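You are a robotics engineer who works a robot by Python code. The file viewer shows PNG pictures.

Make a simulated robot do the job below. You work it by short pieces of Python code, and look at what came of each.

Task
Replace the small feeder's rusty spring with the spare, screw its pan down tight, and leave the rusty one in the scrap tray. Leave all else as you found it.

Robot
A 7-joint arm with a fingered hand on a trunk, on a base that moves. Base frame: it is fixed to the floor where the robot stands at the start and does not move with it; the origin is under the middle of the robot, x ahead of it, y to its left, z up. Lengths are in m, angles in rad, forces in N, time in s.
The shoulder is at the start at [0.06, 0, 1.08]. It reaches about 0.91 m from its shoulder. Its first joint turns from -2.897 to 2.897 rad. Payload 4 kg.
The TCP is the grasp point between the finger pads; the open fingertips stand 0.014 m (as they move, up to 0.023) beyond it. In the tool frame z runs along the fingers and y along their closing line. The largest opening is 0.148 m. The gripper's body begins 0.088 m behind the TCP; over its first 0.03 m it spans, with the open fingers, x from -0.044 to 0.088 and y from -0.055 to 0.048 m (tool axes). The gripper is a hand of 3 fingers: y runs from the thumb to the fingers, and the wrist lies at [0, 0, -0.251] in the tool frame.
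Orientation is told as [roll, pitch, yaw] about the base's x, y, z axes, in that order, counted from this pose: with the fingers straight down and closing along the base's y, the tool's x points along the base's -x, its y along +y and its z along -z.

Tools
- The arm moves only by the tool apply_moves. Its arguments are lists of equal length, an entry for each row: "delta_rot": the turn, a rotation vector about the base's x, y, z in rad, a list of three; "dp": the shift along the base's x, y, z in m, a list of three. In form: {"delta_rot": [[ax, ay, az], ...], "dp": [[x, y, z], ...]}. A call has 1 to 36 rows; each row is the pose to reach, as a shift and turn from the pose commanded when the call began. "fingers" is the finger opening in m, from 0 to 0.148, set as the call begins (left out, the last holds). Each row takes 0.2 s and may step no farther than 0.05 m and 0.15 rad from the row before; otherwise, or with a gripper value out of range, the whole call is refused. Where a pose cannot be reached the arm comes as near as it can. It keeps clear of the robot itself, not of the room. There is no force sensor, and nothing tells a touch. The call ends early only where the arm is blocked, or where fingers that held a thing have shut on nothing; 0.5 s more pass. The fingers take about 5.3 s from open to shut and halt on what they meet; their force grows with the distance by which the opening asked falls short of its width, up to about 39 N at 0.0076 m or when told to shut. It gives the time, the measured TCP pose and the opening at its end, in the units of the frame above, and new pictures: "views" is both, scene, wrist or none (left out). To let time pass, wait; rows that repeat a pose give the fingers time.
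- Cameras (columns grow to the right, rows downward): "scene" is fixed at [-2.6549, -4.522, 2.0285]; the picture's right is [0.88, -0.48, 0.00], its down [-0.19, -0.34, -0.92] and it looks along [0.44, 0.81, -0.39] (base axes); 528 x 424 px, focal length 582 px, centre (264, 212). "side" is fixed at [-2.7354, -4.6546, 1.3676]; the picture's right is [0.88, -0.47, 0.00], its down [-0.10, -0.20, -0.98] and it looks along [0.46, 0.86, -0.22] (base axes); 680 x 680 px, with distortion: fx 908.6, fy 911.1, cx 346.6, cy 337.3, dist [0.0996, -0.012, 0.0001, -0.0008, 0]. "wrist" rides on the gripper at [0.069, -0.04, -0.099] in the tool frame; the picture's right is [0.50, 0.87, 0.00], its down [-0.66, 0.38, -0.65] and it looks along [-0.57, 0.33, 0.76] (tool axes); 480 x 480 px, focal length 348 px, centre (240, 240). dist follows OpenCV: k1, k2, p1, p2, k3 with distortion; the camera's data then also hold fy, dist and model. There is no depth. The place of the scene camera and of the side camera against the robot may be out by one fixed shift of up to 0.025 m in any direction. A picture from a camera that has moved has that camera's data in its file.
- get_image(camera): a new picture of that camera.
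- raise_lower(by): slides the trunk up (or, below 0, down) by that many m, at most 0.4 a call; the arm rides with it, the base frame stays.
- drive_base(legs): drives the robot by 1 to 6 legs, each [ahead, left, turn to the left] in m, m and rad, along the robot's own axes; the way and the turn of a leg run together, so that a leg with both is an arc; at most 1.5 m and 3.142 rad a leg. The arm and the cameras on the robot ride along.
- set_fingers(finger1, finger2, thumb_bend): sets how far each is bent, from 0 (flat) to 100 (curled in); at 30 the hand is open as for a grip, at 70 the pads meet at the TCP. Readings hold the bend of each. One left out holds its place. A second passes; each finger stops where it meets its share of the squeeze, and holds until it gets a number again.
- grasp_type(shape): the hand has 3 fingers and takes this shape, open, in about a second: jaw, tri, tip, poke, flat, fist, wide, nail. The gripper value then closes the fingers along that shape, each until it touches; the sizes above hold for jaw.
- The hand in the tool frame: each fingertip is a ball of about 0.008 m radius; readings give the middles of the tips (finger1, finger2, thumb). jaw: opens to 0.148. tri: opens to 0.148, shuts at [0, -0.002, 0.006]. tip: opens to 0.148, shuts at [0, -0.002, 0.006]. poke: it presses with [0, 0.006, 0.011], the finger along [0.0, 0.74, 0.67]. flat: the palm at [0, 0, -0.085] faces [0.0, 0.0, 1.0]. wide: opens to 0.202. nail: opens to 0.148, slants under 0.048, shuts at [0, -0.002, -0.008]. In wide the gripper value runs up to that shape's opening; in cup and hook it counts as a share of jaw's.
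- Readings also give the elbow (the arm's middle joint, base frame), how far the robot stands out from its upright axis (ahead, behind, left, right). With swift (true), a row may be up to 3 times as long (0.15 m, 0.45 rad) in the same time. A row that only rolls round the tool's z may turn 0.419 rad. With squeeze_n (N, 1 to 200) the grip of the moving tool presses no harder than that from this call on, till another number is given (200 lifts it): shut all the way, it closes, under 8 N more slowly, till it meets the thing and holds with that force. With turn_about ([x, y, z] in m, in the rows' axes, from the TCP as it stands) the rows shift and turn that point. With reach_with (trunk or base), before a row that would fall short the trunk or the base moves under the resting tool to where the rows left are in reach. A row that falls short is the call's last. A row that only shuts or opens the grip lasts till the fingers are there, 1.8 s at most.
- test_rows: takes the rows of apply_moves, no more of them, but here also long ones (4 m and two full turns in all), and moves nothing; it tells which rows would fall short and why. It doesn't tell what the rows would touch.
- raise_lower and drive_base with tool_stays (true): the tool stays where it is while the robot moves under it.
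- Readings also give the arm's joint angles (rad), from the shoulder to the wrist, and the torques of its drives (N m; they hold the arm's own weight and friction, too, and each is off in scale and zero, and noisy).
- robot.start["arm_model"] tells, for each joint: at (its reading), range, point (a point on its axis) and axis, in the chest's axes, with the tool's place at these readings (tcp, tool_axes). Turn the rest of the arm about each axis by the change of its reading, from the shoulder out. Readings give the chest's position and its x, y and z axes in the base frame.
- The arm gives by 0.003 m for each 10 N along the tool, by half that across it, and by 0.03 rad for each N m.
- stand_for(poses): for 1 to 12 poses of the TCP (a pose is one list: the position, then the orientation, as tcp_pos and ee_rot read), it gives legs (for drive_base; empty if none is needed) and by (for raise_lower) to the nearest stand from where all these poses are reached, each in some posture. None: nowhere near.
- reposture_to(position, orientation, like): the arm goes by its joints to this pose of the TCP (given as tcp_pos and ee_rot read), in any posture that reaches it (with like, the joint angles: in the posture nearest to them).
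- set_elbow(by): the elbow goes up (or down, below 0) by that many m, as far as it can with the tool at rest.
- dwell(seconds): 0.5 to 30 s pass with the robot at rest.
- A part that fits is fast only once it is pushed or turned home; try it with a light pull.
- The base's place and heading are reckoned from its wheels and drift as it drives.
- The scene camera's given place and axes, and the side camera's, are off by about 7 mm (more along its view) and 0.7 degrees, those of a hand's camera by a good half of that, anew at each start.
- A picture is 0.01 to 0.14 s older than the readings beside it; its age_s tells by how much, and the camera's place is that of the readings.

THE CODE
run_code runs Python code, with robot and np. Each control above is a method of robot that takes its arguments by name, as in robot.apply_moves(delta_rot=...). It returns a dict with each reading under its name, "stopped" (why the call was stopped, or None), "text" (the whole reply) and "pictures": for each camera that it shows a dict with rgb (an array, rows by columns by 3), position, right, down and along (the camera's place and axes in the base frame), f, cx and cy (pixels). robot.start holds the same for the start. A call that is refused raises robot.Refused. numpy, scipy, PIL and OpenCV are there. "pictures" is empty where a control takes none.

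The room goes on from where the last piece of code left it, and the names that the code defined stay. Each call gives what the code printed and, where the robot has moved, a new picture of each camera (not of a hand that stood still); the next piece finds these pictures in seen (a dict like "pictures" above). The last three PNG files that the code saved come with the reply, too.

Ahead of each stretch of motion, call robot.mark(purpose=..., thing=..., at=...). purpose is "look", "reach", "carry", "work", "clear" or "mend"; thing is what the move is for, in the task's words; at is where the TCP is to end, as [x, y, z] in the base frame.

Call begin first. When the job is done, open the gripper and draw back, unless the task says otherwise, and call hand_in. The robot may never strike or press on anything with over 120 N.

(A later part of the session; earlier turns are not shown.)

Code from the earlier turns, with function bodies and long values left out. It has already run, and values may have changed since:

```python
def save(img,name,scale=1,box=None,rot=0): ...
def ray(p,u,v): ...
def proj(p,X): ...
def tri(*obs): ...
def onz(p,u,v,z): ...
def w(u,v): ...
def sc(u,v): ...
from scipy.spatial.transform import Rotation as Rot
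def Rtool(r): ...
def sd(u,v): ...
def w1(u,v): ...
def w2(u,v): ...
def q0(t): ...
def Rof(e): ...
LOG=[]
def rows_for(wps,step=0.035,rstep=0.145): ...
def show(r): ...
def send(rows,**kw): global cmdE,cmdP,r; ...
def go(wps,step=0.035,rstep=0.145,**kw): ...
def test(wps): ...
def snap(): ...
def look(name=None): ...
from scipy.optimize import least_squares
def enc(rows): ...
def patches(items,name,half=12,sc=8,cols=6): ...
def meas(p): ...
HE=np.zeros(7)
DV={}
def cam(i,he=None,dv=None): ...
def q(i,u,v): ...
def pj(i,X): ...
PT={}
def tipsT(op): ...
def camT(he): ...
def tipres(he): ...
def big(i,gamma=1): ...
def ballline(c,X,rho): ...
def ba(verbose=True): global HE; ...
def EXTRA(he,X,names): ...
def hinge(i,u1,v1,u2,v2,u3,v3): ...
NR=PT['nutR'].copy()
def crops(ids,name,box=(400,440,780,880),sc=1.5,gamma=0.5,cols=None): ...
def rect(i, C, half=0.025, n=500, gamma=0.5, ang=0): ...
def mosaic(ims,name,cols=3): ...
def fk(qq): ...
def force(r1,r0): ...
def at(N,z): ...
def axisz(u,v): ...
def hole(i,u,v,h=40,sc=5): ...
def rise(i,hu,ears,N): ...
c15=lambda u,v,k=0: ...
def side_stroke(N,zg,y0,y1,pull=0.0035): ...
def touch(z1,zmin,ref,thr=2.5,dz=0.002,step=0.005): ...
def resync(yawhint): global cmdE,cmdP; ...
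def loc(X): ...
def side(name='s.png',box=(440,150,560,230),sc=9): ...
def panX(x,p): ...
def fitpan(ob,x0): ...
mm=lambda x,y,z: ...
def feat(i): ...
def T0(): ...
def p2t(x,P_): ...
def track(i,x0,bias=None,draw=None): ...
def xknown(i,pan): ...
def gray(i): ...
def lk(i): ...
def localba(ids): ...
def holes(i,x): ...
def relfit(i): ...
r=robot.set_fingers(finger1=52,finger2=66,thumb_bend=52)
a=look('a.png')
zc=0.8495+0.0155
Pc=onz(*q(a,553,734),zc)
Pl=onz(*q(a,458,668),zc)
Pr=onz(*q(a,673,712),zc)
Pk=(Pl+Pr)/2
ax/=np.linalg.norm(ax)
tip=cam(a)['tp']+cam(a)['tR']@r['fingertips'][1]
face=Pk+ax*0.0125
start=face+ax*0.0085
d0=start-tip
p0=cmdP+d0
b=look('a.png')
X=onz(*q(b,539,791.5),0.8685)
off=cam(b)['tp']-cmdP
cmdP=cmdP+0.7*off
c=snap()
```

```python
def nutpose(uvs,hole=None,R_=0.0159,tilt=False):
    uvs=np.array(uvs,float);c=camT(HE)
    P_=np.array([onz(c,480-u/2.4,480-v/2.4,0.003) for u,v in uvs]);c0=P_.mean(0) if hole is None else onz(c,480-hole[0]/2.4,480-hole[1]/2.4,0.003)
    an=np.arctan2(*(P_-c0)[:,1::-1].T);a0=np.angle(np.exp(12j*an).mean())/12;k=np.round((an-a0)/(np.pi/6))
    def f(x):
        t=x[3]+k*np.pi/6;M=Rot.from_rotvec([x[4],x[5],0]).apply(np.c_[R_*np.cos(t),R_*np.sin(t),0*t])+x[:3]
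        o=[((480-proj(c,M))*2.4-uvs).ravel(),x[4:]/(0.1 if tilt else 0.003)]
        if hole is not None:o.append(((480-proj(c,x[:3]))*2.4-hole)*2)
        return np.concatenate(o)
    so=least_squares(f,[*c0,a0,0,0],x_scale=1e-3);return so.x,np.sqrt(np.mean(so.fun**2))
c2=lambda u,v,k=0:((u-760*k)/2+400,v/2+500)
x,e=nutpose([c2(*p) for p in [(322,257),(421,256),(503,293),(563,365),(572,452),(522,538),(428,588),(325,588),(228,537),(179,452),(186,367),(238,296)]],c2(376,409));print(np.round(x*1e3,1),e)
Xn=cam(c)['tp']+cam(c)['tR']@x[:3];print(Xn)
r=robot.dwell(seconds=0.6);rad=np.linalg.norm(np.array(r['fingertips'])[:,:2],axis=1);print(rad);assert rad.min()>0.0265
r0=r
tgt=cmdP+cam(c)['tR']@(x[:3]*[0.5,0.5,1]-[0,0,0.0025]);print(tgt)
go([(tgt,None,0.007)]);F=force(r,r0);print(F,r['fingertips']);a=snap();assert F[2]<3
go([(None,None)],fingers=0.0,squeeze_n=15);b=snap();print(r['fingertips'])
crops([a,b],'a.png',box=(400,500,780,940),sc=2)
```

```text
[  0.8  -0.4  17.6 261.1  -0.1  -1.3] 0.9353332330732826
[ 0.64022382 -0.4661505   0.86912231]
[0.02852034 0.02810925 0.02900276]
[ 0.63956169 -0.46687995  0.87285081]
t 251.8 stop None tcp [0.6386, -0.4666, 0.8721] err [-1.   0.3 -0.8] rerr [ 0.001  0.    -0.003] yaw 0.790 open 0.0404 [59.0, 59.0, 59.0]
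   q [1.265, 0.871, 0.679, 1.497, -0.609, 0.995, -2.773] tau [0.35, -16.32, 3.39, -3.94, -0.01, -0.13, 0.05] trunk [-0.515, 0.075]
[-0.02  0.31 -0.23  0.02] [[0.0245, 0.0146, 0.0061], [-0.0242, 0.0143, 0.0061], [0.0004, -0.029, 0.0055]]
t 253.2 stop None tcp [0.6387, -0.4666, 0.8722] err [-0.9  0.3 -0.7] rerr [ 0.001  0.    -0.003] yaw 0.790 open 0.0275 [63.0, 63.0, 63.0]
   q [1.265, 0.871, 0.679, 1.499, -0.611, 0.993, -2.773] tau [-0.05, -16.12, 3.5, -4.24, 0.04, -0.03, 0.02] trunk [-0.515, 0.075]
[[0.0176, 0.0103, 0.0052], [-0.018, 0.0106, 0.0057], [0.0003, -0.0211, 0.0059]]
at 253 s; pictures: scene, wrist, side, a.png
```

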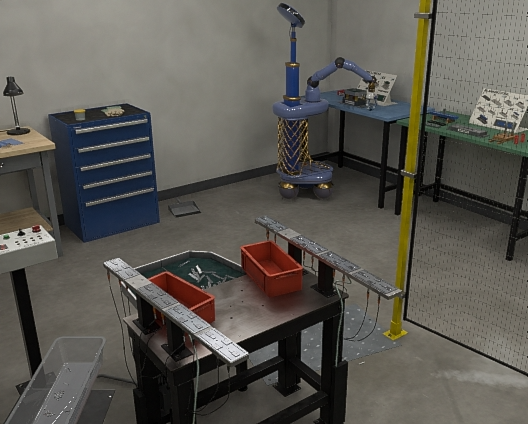

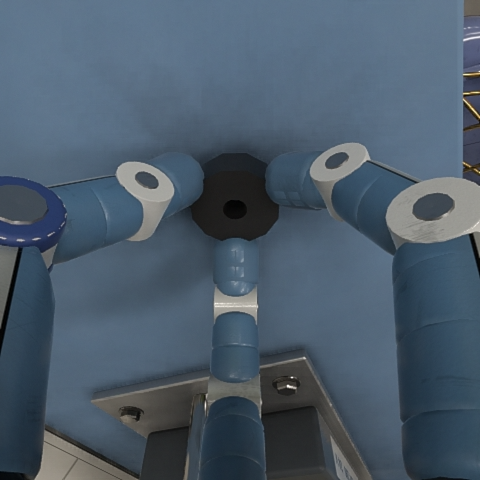

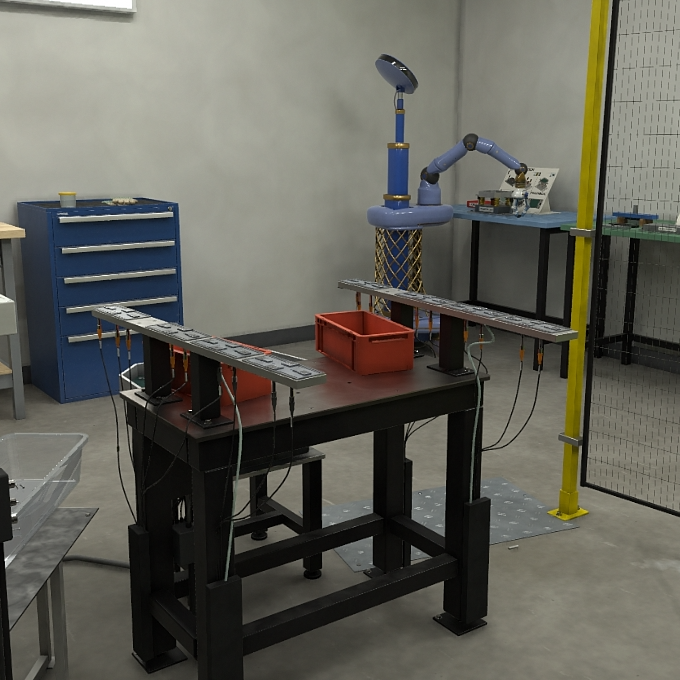

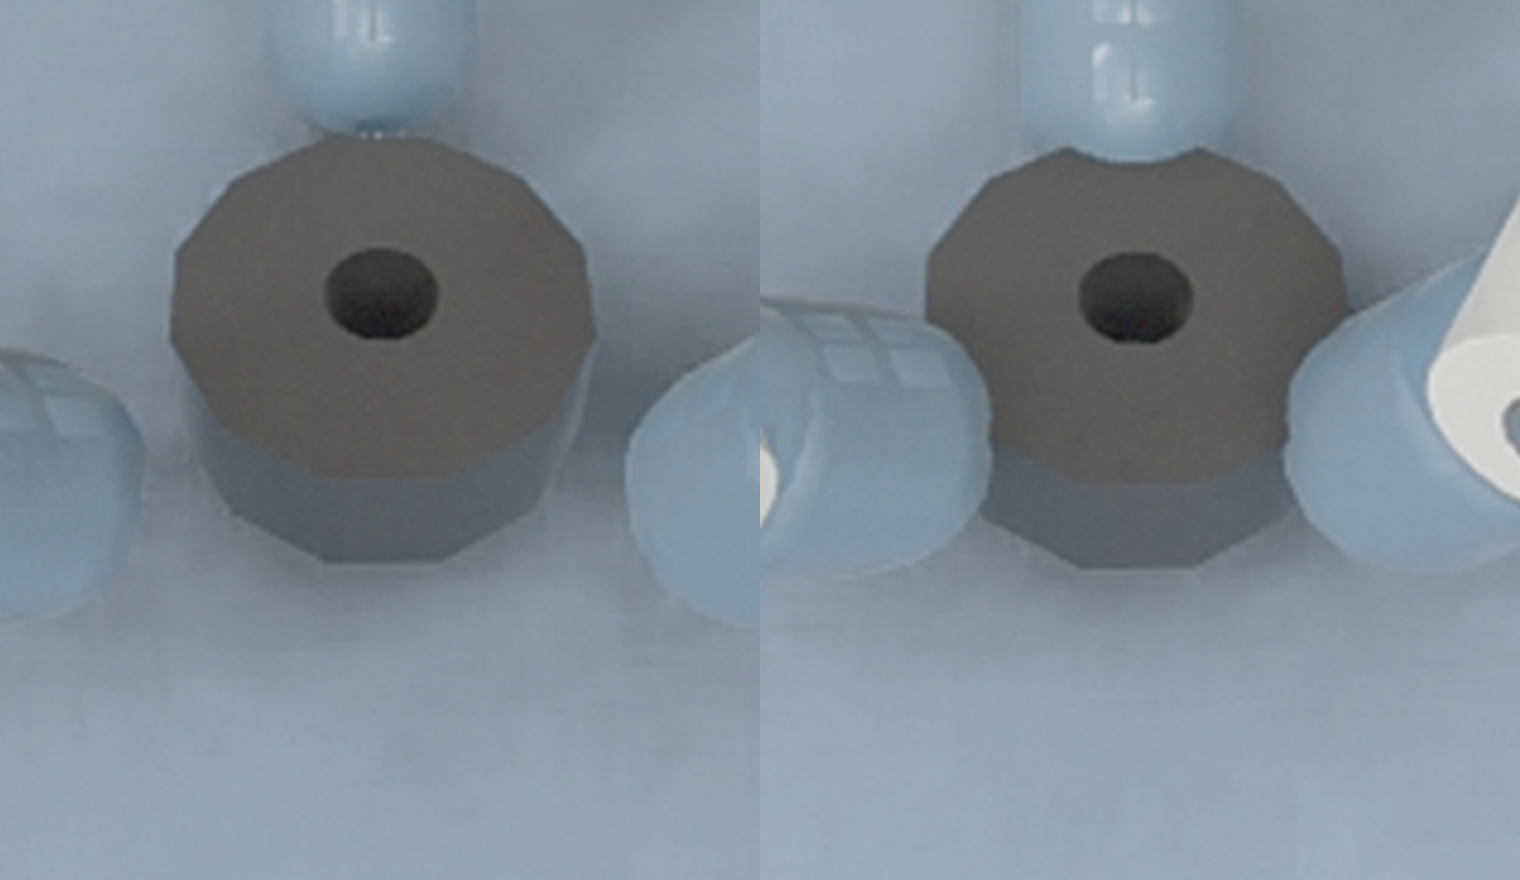

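```python
robot.mark(purpose='carry',thing="small feeder's right pan nut",at=at(NR,0.982))
go([(at(cmdP,0.89),None,0.012),([0.648,-0.445,0.99],0.9),([0.664,-0.405,1.022],0.97),([NR[0]-0.004,NR[1]-0.01,1.02],1.17),(at(NR,1.004),1.2,0.01)],step=0.04);c=snap();r0=r;print(r['fingertips'])
crops([b,c],'a.png',box=(400,500,780,940),sc=2)
```

```text
t 256.2 stop None tcp [0.708, -0.3094, 1.0047] err [ 1.6 -0.6  0.7] rerr [ 0.005 -0.001  0.001] yaw 1.200 open 0.0263 [63.0, 63.0, 63.0]
   q [1.121, 0.611, 0.895, 1.578, -0.497, 1.199, -2.896] tau [0.33, -13.07, 3.55, -4.68, 0.12, -0.07, 0.05] trunk [-0.515, 0.075]
[[0.0176, 0.0103, 0.0052], [-0.0179, 0.0109, 0.0056], [0.0003, -0.0211, 0.0059]]
at 256 s; pictures: scene, wrist, side, a.png
```

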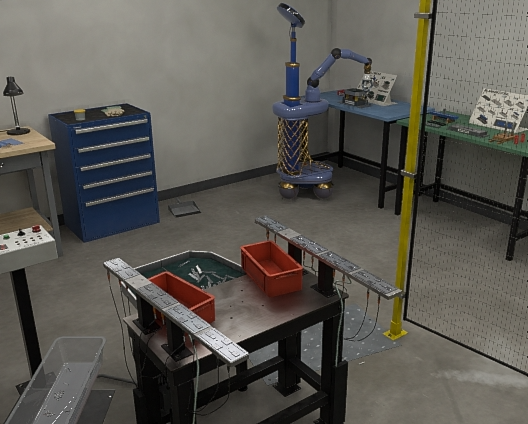

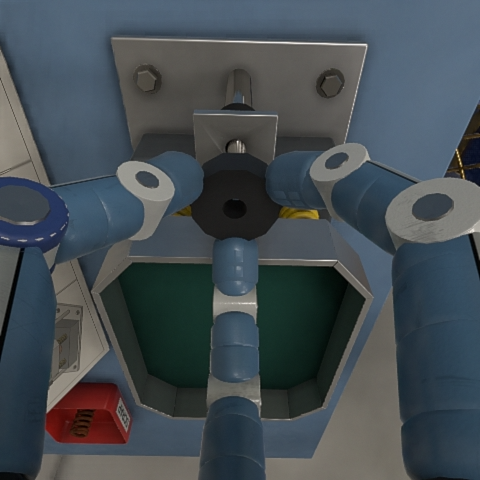

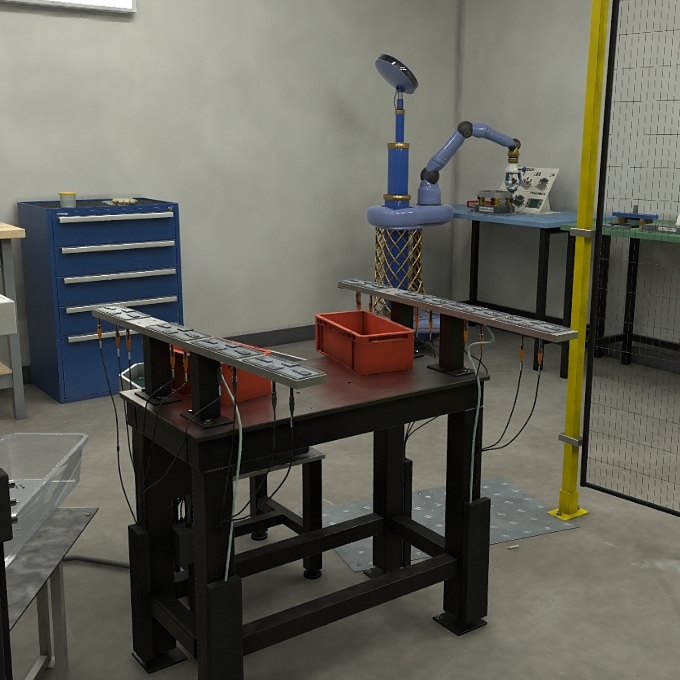

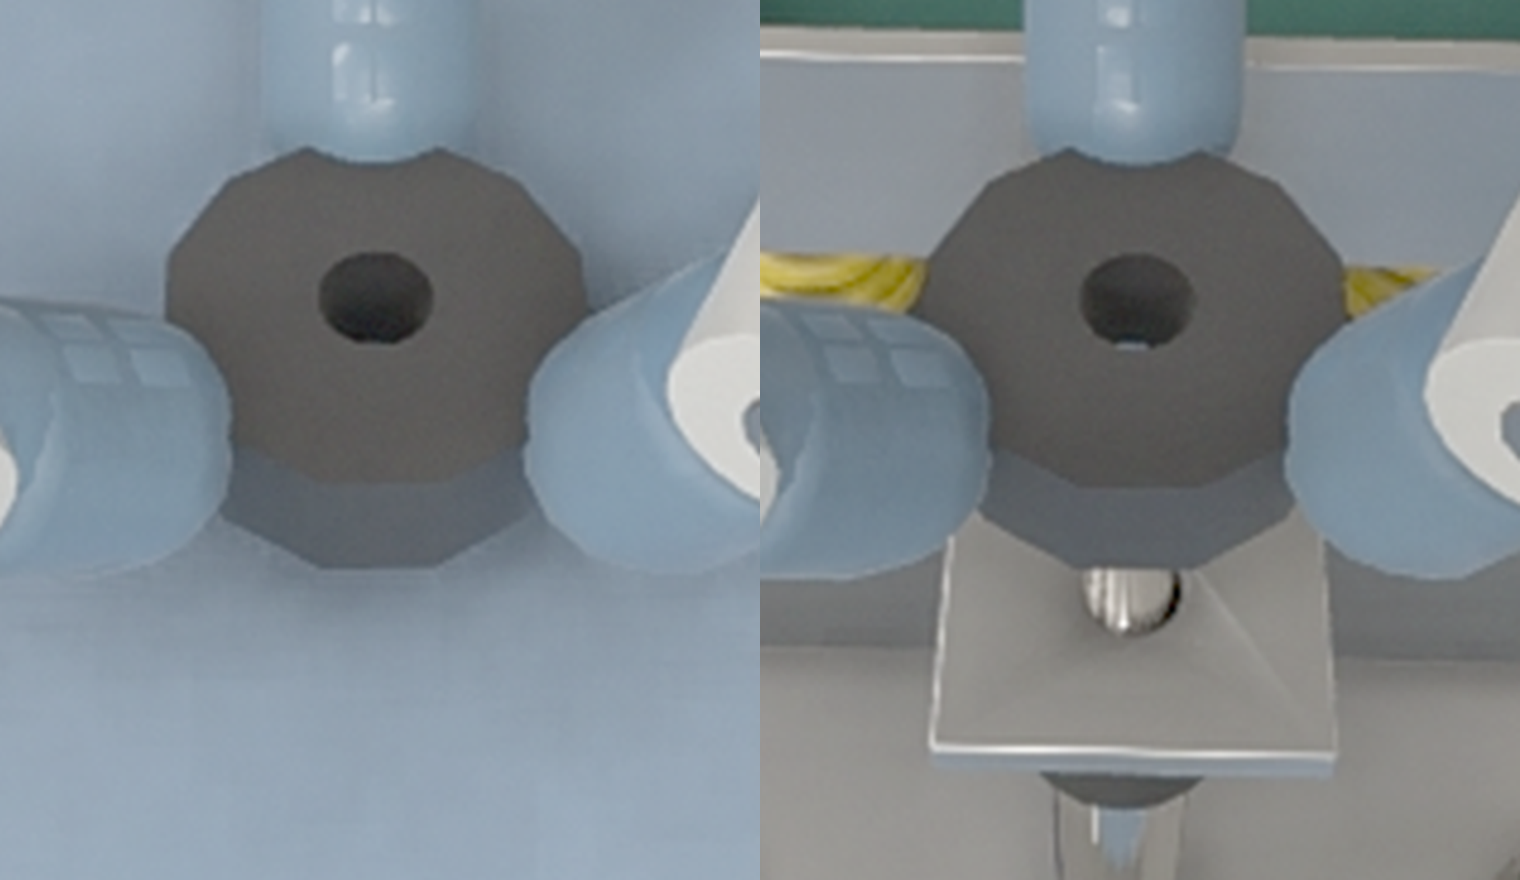

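```python
def pnp(i,ob):
    so=least_squares(lambda dv:np.r_[np.concatenate([((480-proj(cam(i,HE,dv),PT[k]))*2.4-uv)/s_ for k,(uv,s_) in ob.items()]),dv/np.array([.5,.5,.5,1,1,1])*1e3],np.zeros(6),x_scale=1e-3);DV[i]=so.x;print('pnp',np.round(so.x*1e3,1),np.round(so.fun,1))
PT['sbR']=np.array([*NR[:2],0.9554])
pre=[(c,k,*pj(c,PT[k])) for k in('plFR','plBR','bFR','bBR','p3','p6','eFR','eBR','sbR')];patches(pre,'a.png',cols=5);print([(k,round(u,1),round(v,1)) for _,k,u,v in pre])
x,e=nutpose([c2(*p,1) for p in [(989,185),(929,261),(1278,180),(1344,260),(1205,488),(1074,487)]],c2(1138,301,1));print(np.round(x*1e3,1),e)
print('bottom',(cam(c)['tp']+cam(c)['tR']@(x[:3]+[0,0,0.0185])-PT['studR'])*1e3)
```

```text
[('plFR', np.float64(266.5), np.float64(1045.6)), ('plBR', np.float64(880.1), np.float64(1060.2)), ('bFR', np.float64(352.3), np.float64(944.7)), ('bBR', np.float64(797.4), np.float64(957.3)), ('p3', np.float64(249.1), np.float64(439.0)), ('p6', np.float64(921.8), np.float64(453.1)), ('eFR', np.float64(476.1), np.float64(873.5)), ('eBR', np.float64(676.8), np.float64(877.9)), ('sbR', np.float64(577.8), np.float64(793.9))]
[  1.4  -0.7   2.2 259.8   1.4   0.2] 1.1925422556012448
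bottom [ 1.09061102 -1.24142344 14.42336257]
at 256 s; pictures: a.png
```

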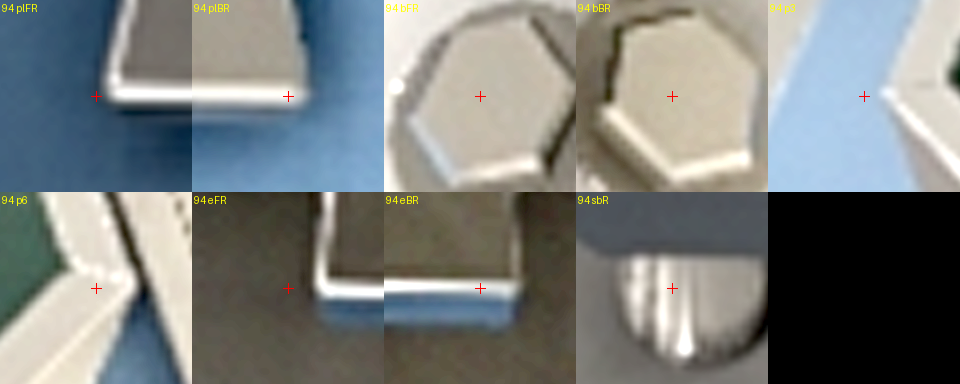

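```python
cmdP=cmdP+[0.0003,-0.0002,0]
go([(at(NR,0.994),None,0.005),(at(NR,0.987),None,0.0025)]);F=force(r,r0);print(F);a=snap()
assert F[2]<4
ok=touch(0.982,0.976,r0,thr=3,dz=0.002,step=0.003);print(ok);b=snap()
crops([a,b],'a.png',box=(400,500,780,940),sc=2)
```

```text
t 257.7 stop None tcp [0.7082, -0.3089, 0.9862] err [ 1.8 -0.1 -0.8] rerr [ 0.005 -0.002  0.001] yaw 1.200 open 0.0263 [63.0, 63.0, 63.0]
   q [1.127, 0.639, 0.904, 1.604, -0.532, 1.164, -2.869] tau [0.37, -13.25, 3.71, -4.57, 0.06, -0.04, 0.05] trunk [-0.515, 0.075]
[ 0.14  0.09 -0.3  -0.  ]
t 258.6 stop None tcp [0.706, -0.3091, 0.9828] err [-0.4 -0.3  0.8] rerr [ 0.005 -0.002  0.001] yaw 1.200 open 0.0263 [63.0, 63.0, 63.0]
   q [1.127, 0.642, 0.901, 1.613, -0.536, 1.152, -2.866] tau [-0.24, -12.32, 2.94, -4.43, -0.02, 0.38, 0.06] trunk [-0.515, 0.075]
F [1.55 0.12 0.92 0.  ]
t 259.3 stop None tcp [0.7069, -0.3087, 0.9815] err [0.5 0.1 1.5] rerr [ 0.005 -0.002  0.001] yaw 1.200 open 0.0274 [63.0, 63.0, 63.0]
   q [1.124, 0.646, 0.899, 1.611, -0.538, 1.152, -2.864] tau [0.1, -11.33, 2.68, -3.36, -0.04, -0.11, 0.02] trunk [-0.515, 0.075]
F [-0.14  0.42  4.81 -0.04]
True
at 259 s; pictures: scene, wrist, side, a.png
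```

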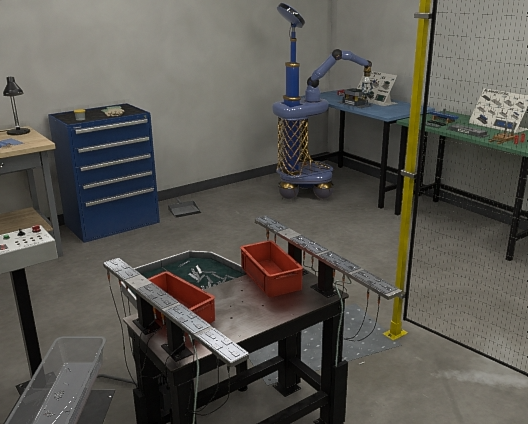

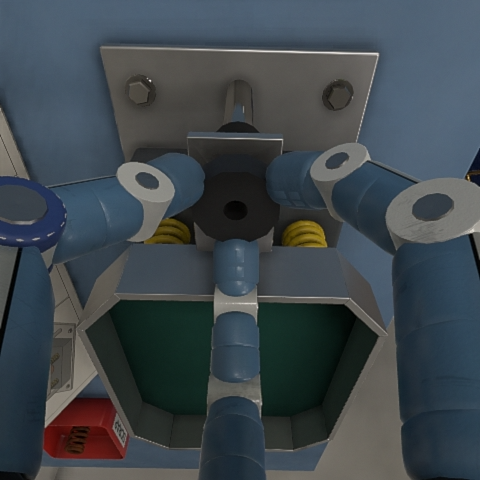

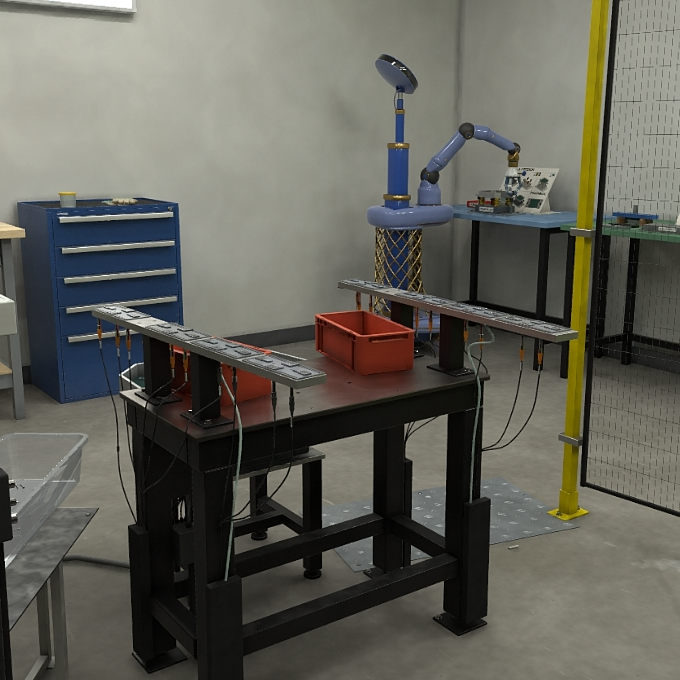

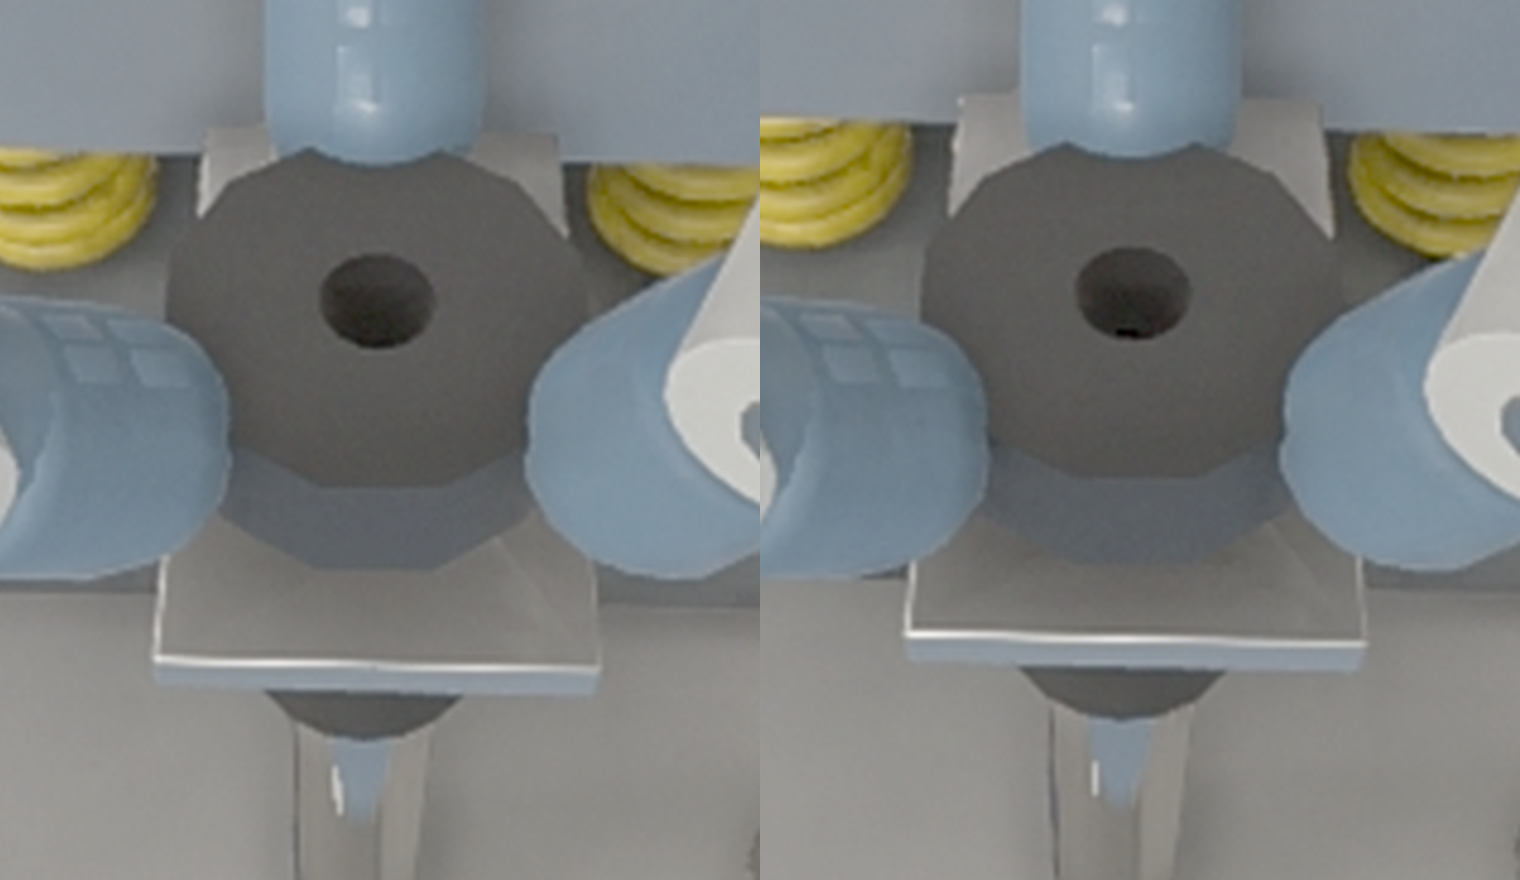

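```python
crops([95,96],'a.png',box=(400,500,780,940),sc=2)
i=look('b.png')
test([(None,-4.45)])
for L in LOG[-12:]: print(np.round(L[0],4),np.round(L[1],3),L[2]['t'],L[2]['tcp_pos'],L[2]['opening'],L[2]['joint torques'])
```

```text
view 97
every row is in reach
fingertips at the last pose, as now bent (base frame): [[0.701, -0.329, 0.974], [0.692, -0.294, 0.974], [0.726, -0.304, 0.974]]
[ 0.7064 -0.3088  1.004 ] [0.   0.   1.28] 242.0 [0.7055, -0.3102, 1.0038] 0.0208 [0.52, -12.61, 3.41, -4.63, 0.12, -0.12, 0.03]
[ 0.665 -0.445  0.886] [0.  0.  0.5] 244.3 [0.6628, -0.4455, 0.8842] 0.0204 [0.46, -16.47, 3.05, -4.3, -0.03, -0.11, 0.03]
[ 0.665 -0.445  0.875] [0.  0.  0.5] 245.3 [0.6651, -0.4453, 0.8742] 0.0209 [0.19, -15.86, 2.78, -3.7, 0.07, 0.06, 0.01]
[ 0.665 -0.445  0.873] [0.  0.  0.5] 245.9 [0.6653, -0.4452, 0.8738] 0.021 [0.26, -13.6, 2.07, -3.23, -0.06, 0.01, 0.01]
[ 0.6561 -0.4565  0.885 ] [0.  0.  0.5] 249.0 [0.6543, -0.457, 0.8851] 0.0566 [-0.28, -16.09, 2.99, -4.36, 0.03, 0.01, 0.04]
[ 0.6397 -0.4665  0.888 ] [0.   0.   0.79] 250.3 [0.6408, -0.4657, 0.8875] 0.0409 [-0.1, -15.96, 3.4, -4.29, 0.05, -0.01, 0.07]
[ 0.6396 -0.4669  0.8729] [0.   0.   0.79] 251.8 [0.6386, -0.4666, 0.8721] 0.0404 [0.35, -16.32, 3.39, -3.94, -0.01, -0.13, 0.05]
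[ 0.6396 -0.4669  0.8729] [0.   0.   0.79] 253.2 [0.6387, -0.4666, 0.8722] 0.0275 [-0.05, -16.12, 3.5, -4.24, 0.04, -0.03, 0.02]
[ 0.7064 -0.3088  1.004 ] [0.  0.  1.2] 256.2 [0.708, -0.3094, 1.0047] 0.0263 [0.33, -13.07, 3.55, -4.68, 0.12, -0.07, 0.05]
[ 0.7064 -0.3088  0.987 ] [0.  0.  1.2] 257.7 [0.7082, -0.3089, 0.9862] 0.0263 [0.37, -13.25, 3.71, -4.57, 0.06, -0.04, 0.05]
[ 0.7064 -0.3088  0.982 ] [0.  0.  1.2] 258.6 [0.706, -0.3091, 0.9828] 0.0263 [-0.24, -12.32, 2.94, -4.43, -0.02, 0.38, 0.06]
[ 0.7064 -0.3088  0.98  ] [0.  0.  1.2] 259.3 [0.7069, -0.3087, 0.9815] 0.0274 [0.1, -11.33, 2.68, -3.36, -0.04, -0.11, 0.02]
at 259 s; pictures: scene, wrist, side, a.png, b.png
```

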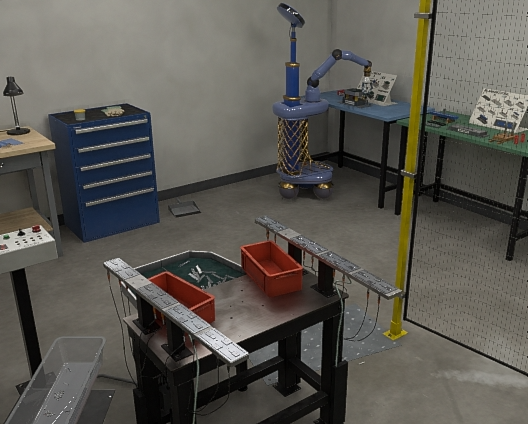

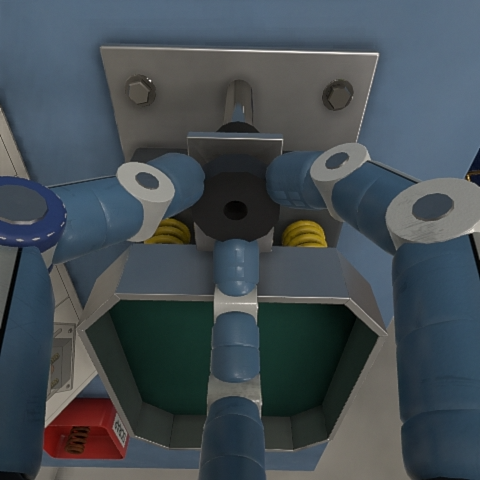

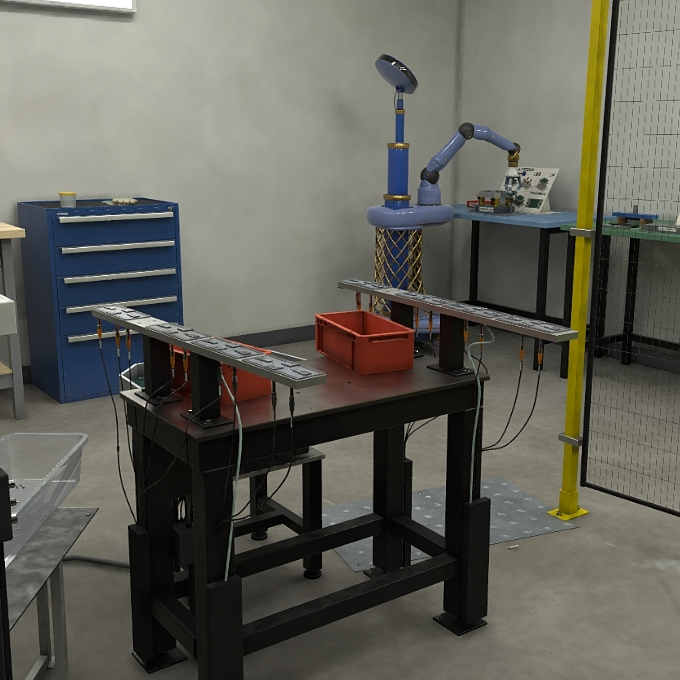

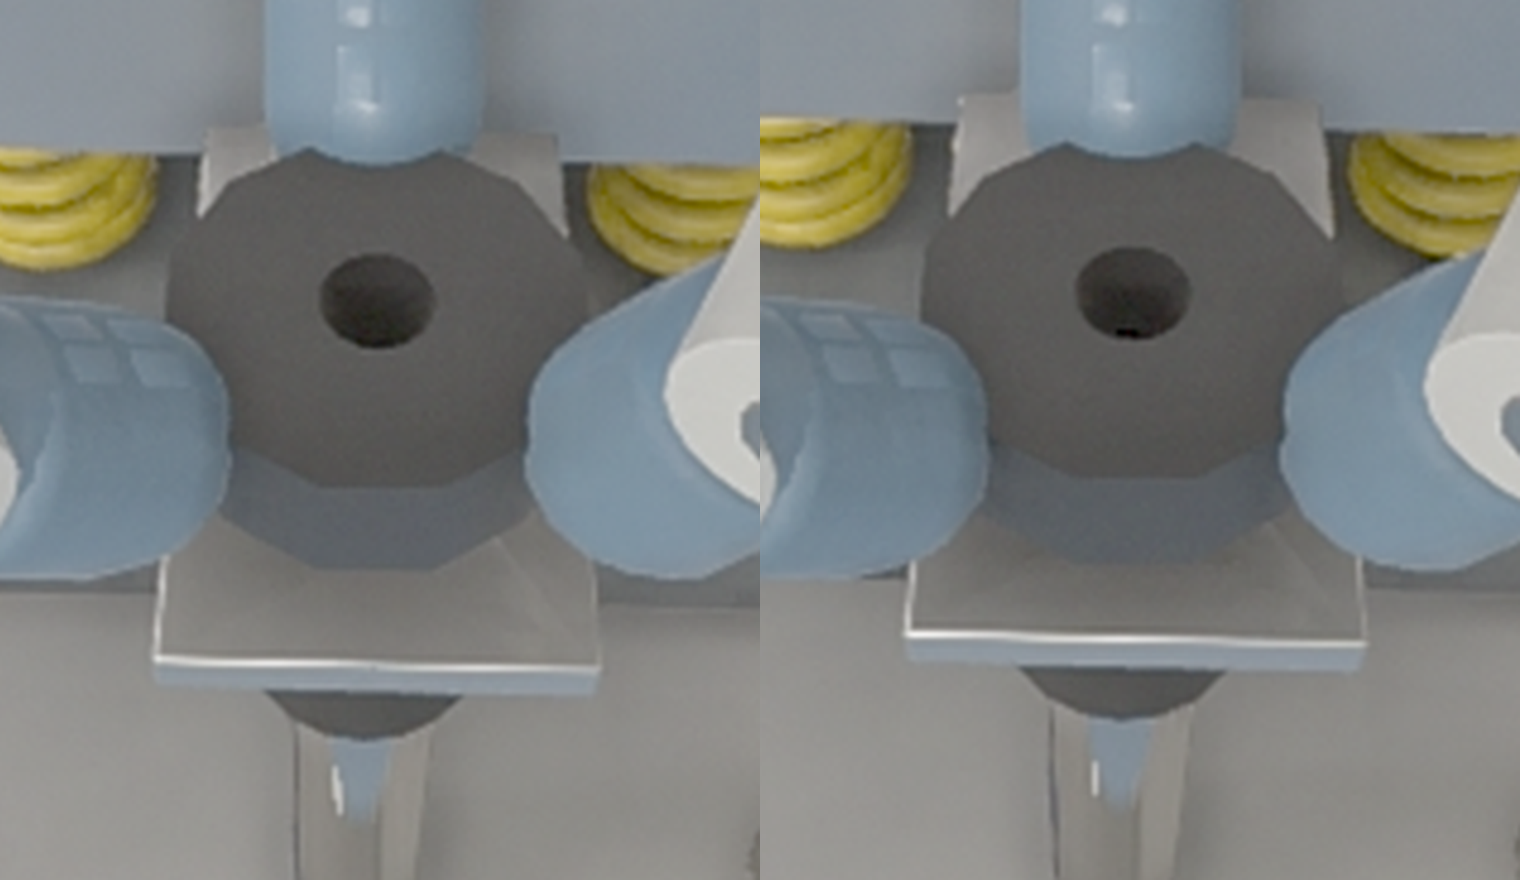

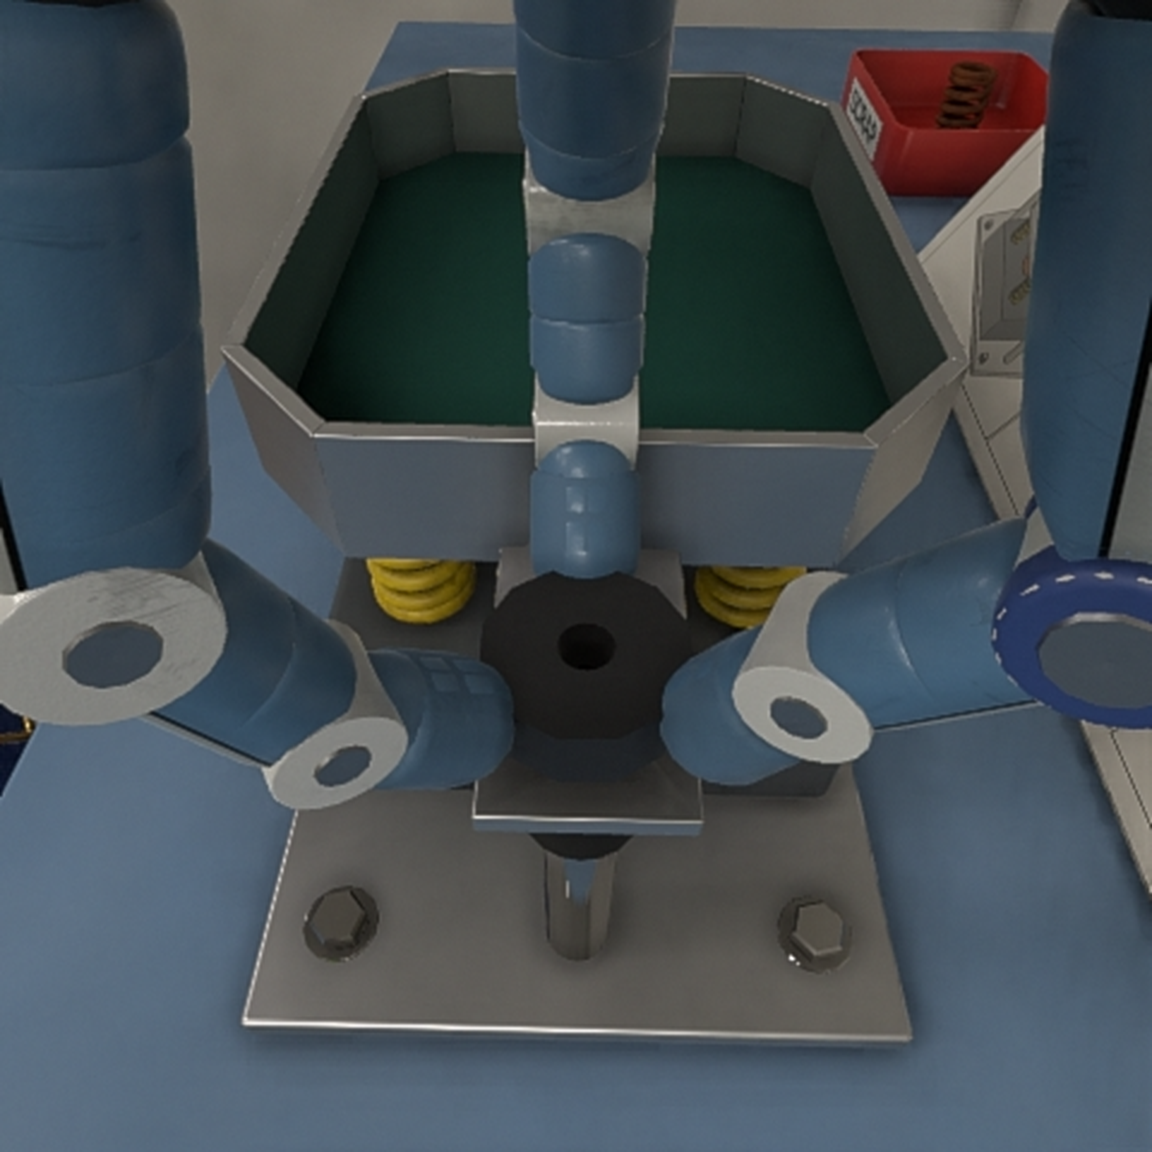

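```python
robot.mark(purpose='work',thing="small feeder's right pan nut",at=at(NR,0.980).tolist())
rA=r
go([(None,-4.45)],rstep=0.38)
print(force(r,r0), r['fingertips'])
i=look('b.png'); crops([96,i],'a.png',box=(400,500,780,940),sc=2)
```

```text
Traceback (most recent call last):
  File "code82", line 1, in <module>
    robot.mark(purpose='work',thing="small feeder's right pan nut",at=at(NR,0.980).tolist())
                                                                      ^^^^^^^^^^^^^^^^^^^
AttributeError: 'list' object has no attribute 'tolist'
at 259 s; pictures: none, as the robot has not moved
```

```python
fl=lambda p:[float(x) for x in p]
robot.mark(purpose='work',thing="small feeder's right pan nut",at=fl(at(NR,0.980)))
rA=r
go([(None,-4.45)],rstep=0.38)
print(force(r,r0), r['fingertips'])
i=look('b.png'); crops([96,i],'a.png',box=(400,500,780,940),sc=2)
```

```text
t 262.8 stop None tcp [0.7072, -0.3085, 0.9793] err [ 0.8  0.3 -0.7] rerr [ 0.007 -0.    -0.   ] yaw -4.450 open 0.0276 [64.0, 63.0, 62.0]
   q [0.279, 0.499, -0.307, 1.609, 0.171, 1.065, 2.253] tau [-0.3, -12.84, -1.44, -5.18, -0.04, -0.02, 0.06] trunk [-0.515, 0.075]
[ 1.4   2.01 -1.35  0.05] [[0.0178, 0.0101, 0.0051], [-0.0182, 0.0101, 0.0063], [0.0002, -0.0204, 0.0045]]
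view 98
at 263 s; pictures: scene, wrist, side, b.png, a.png
```

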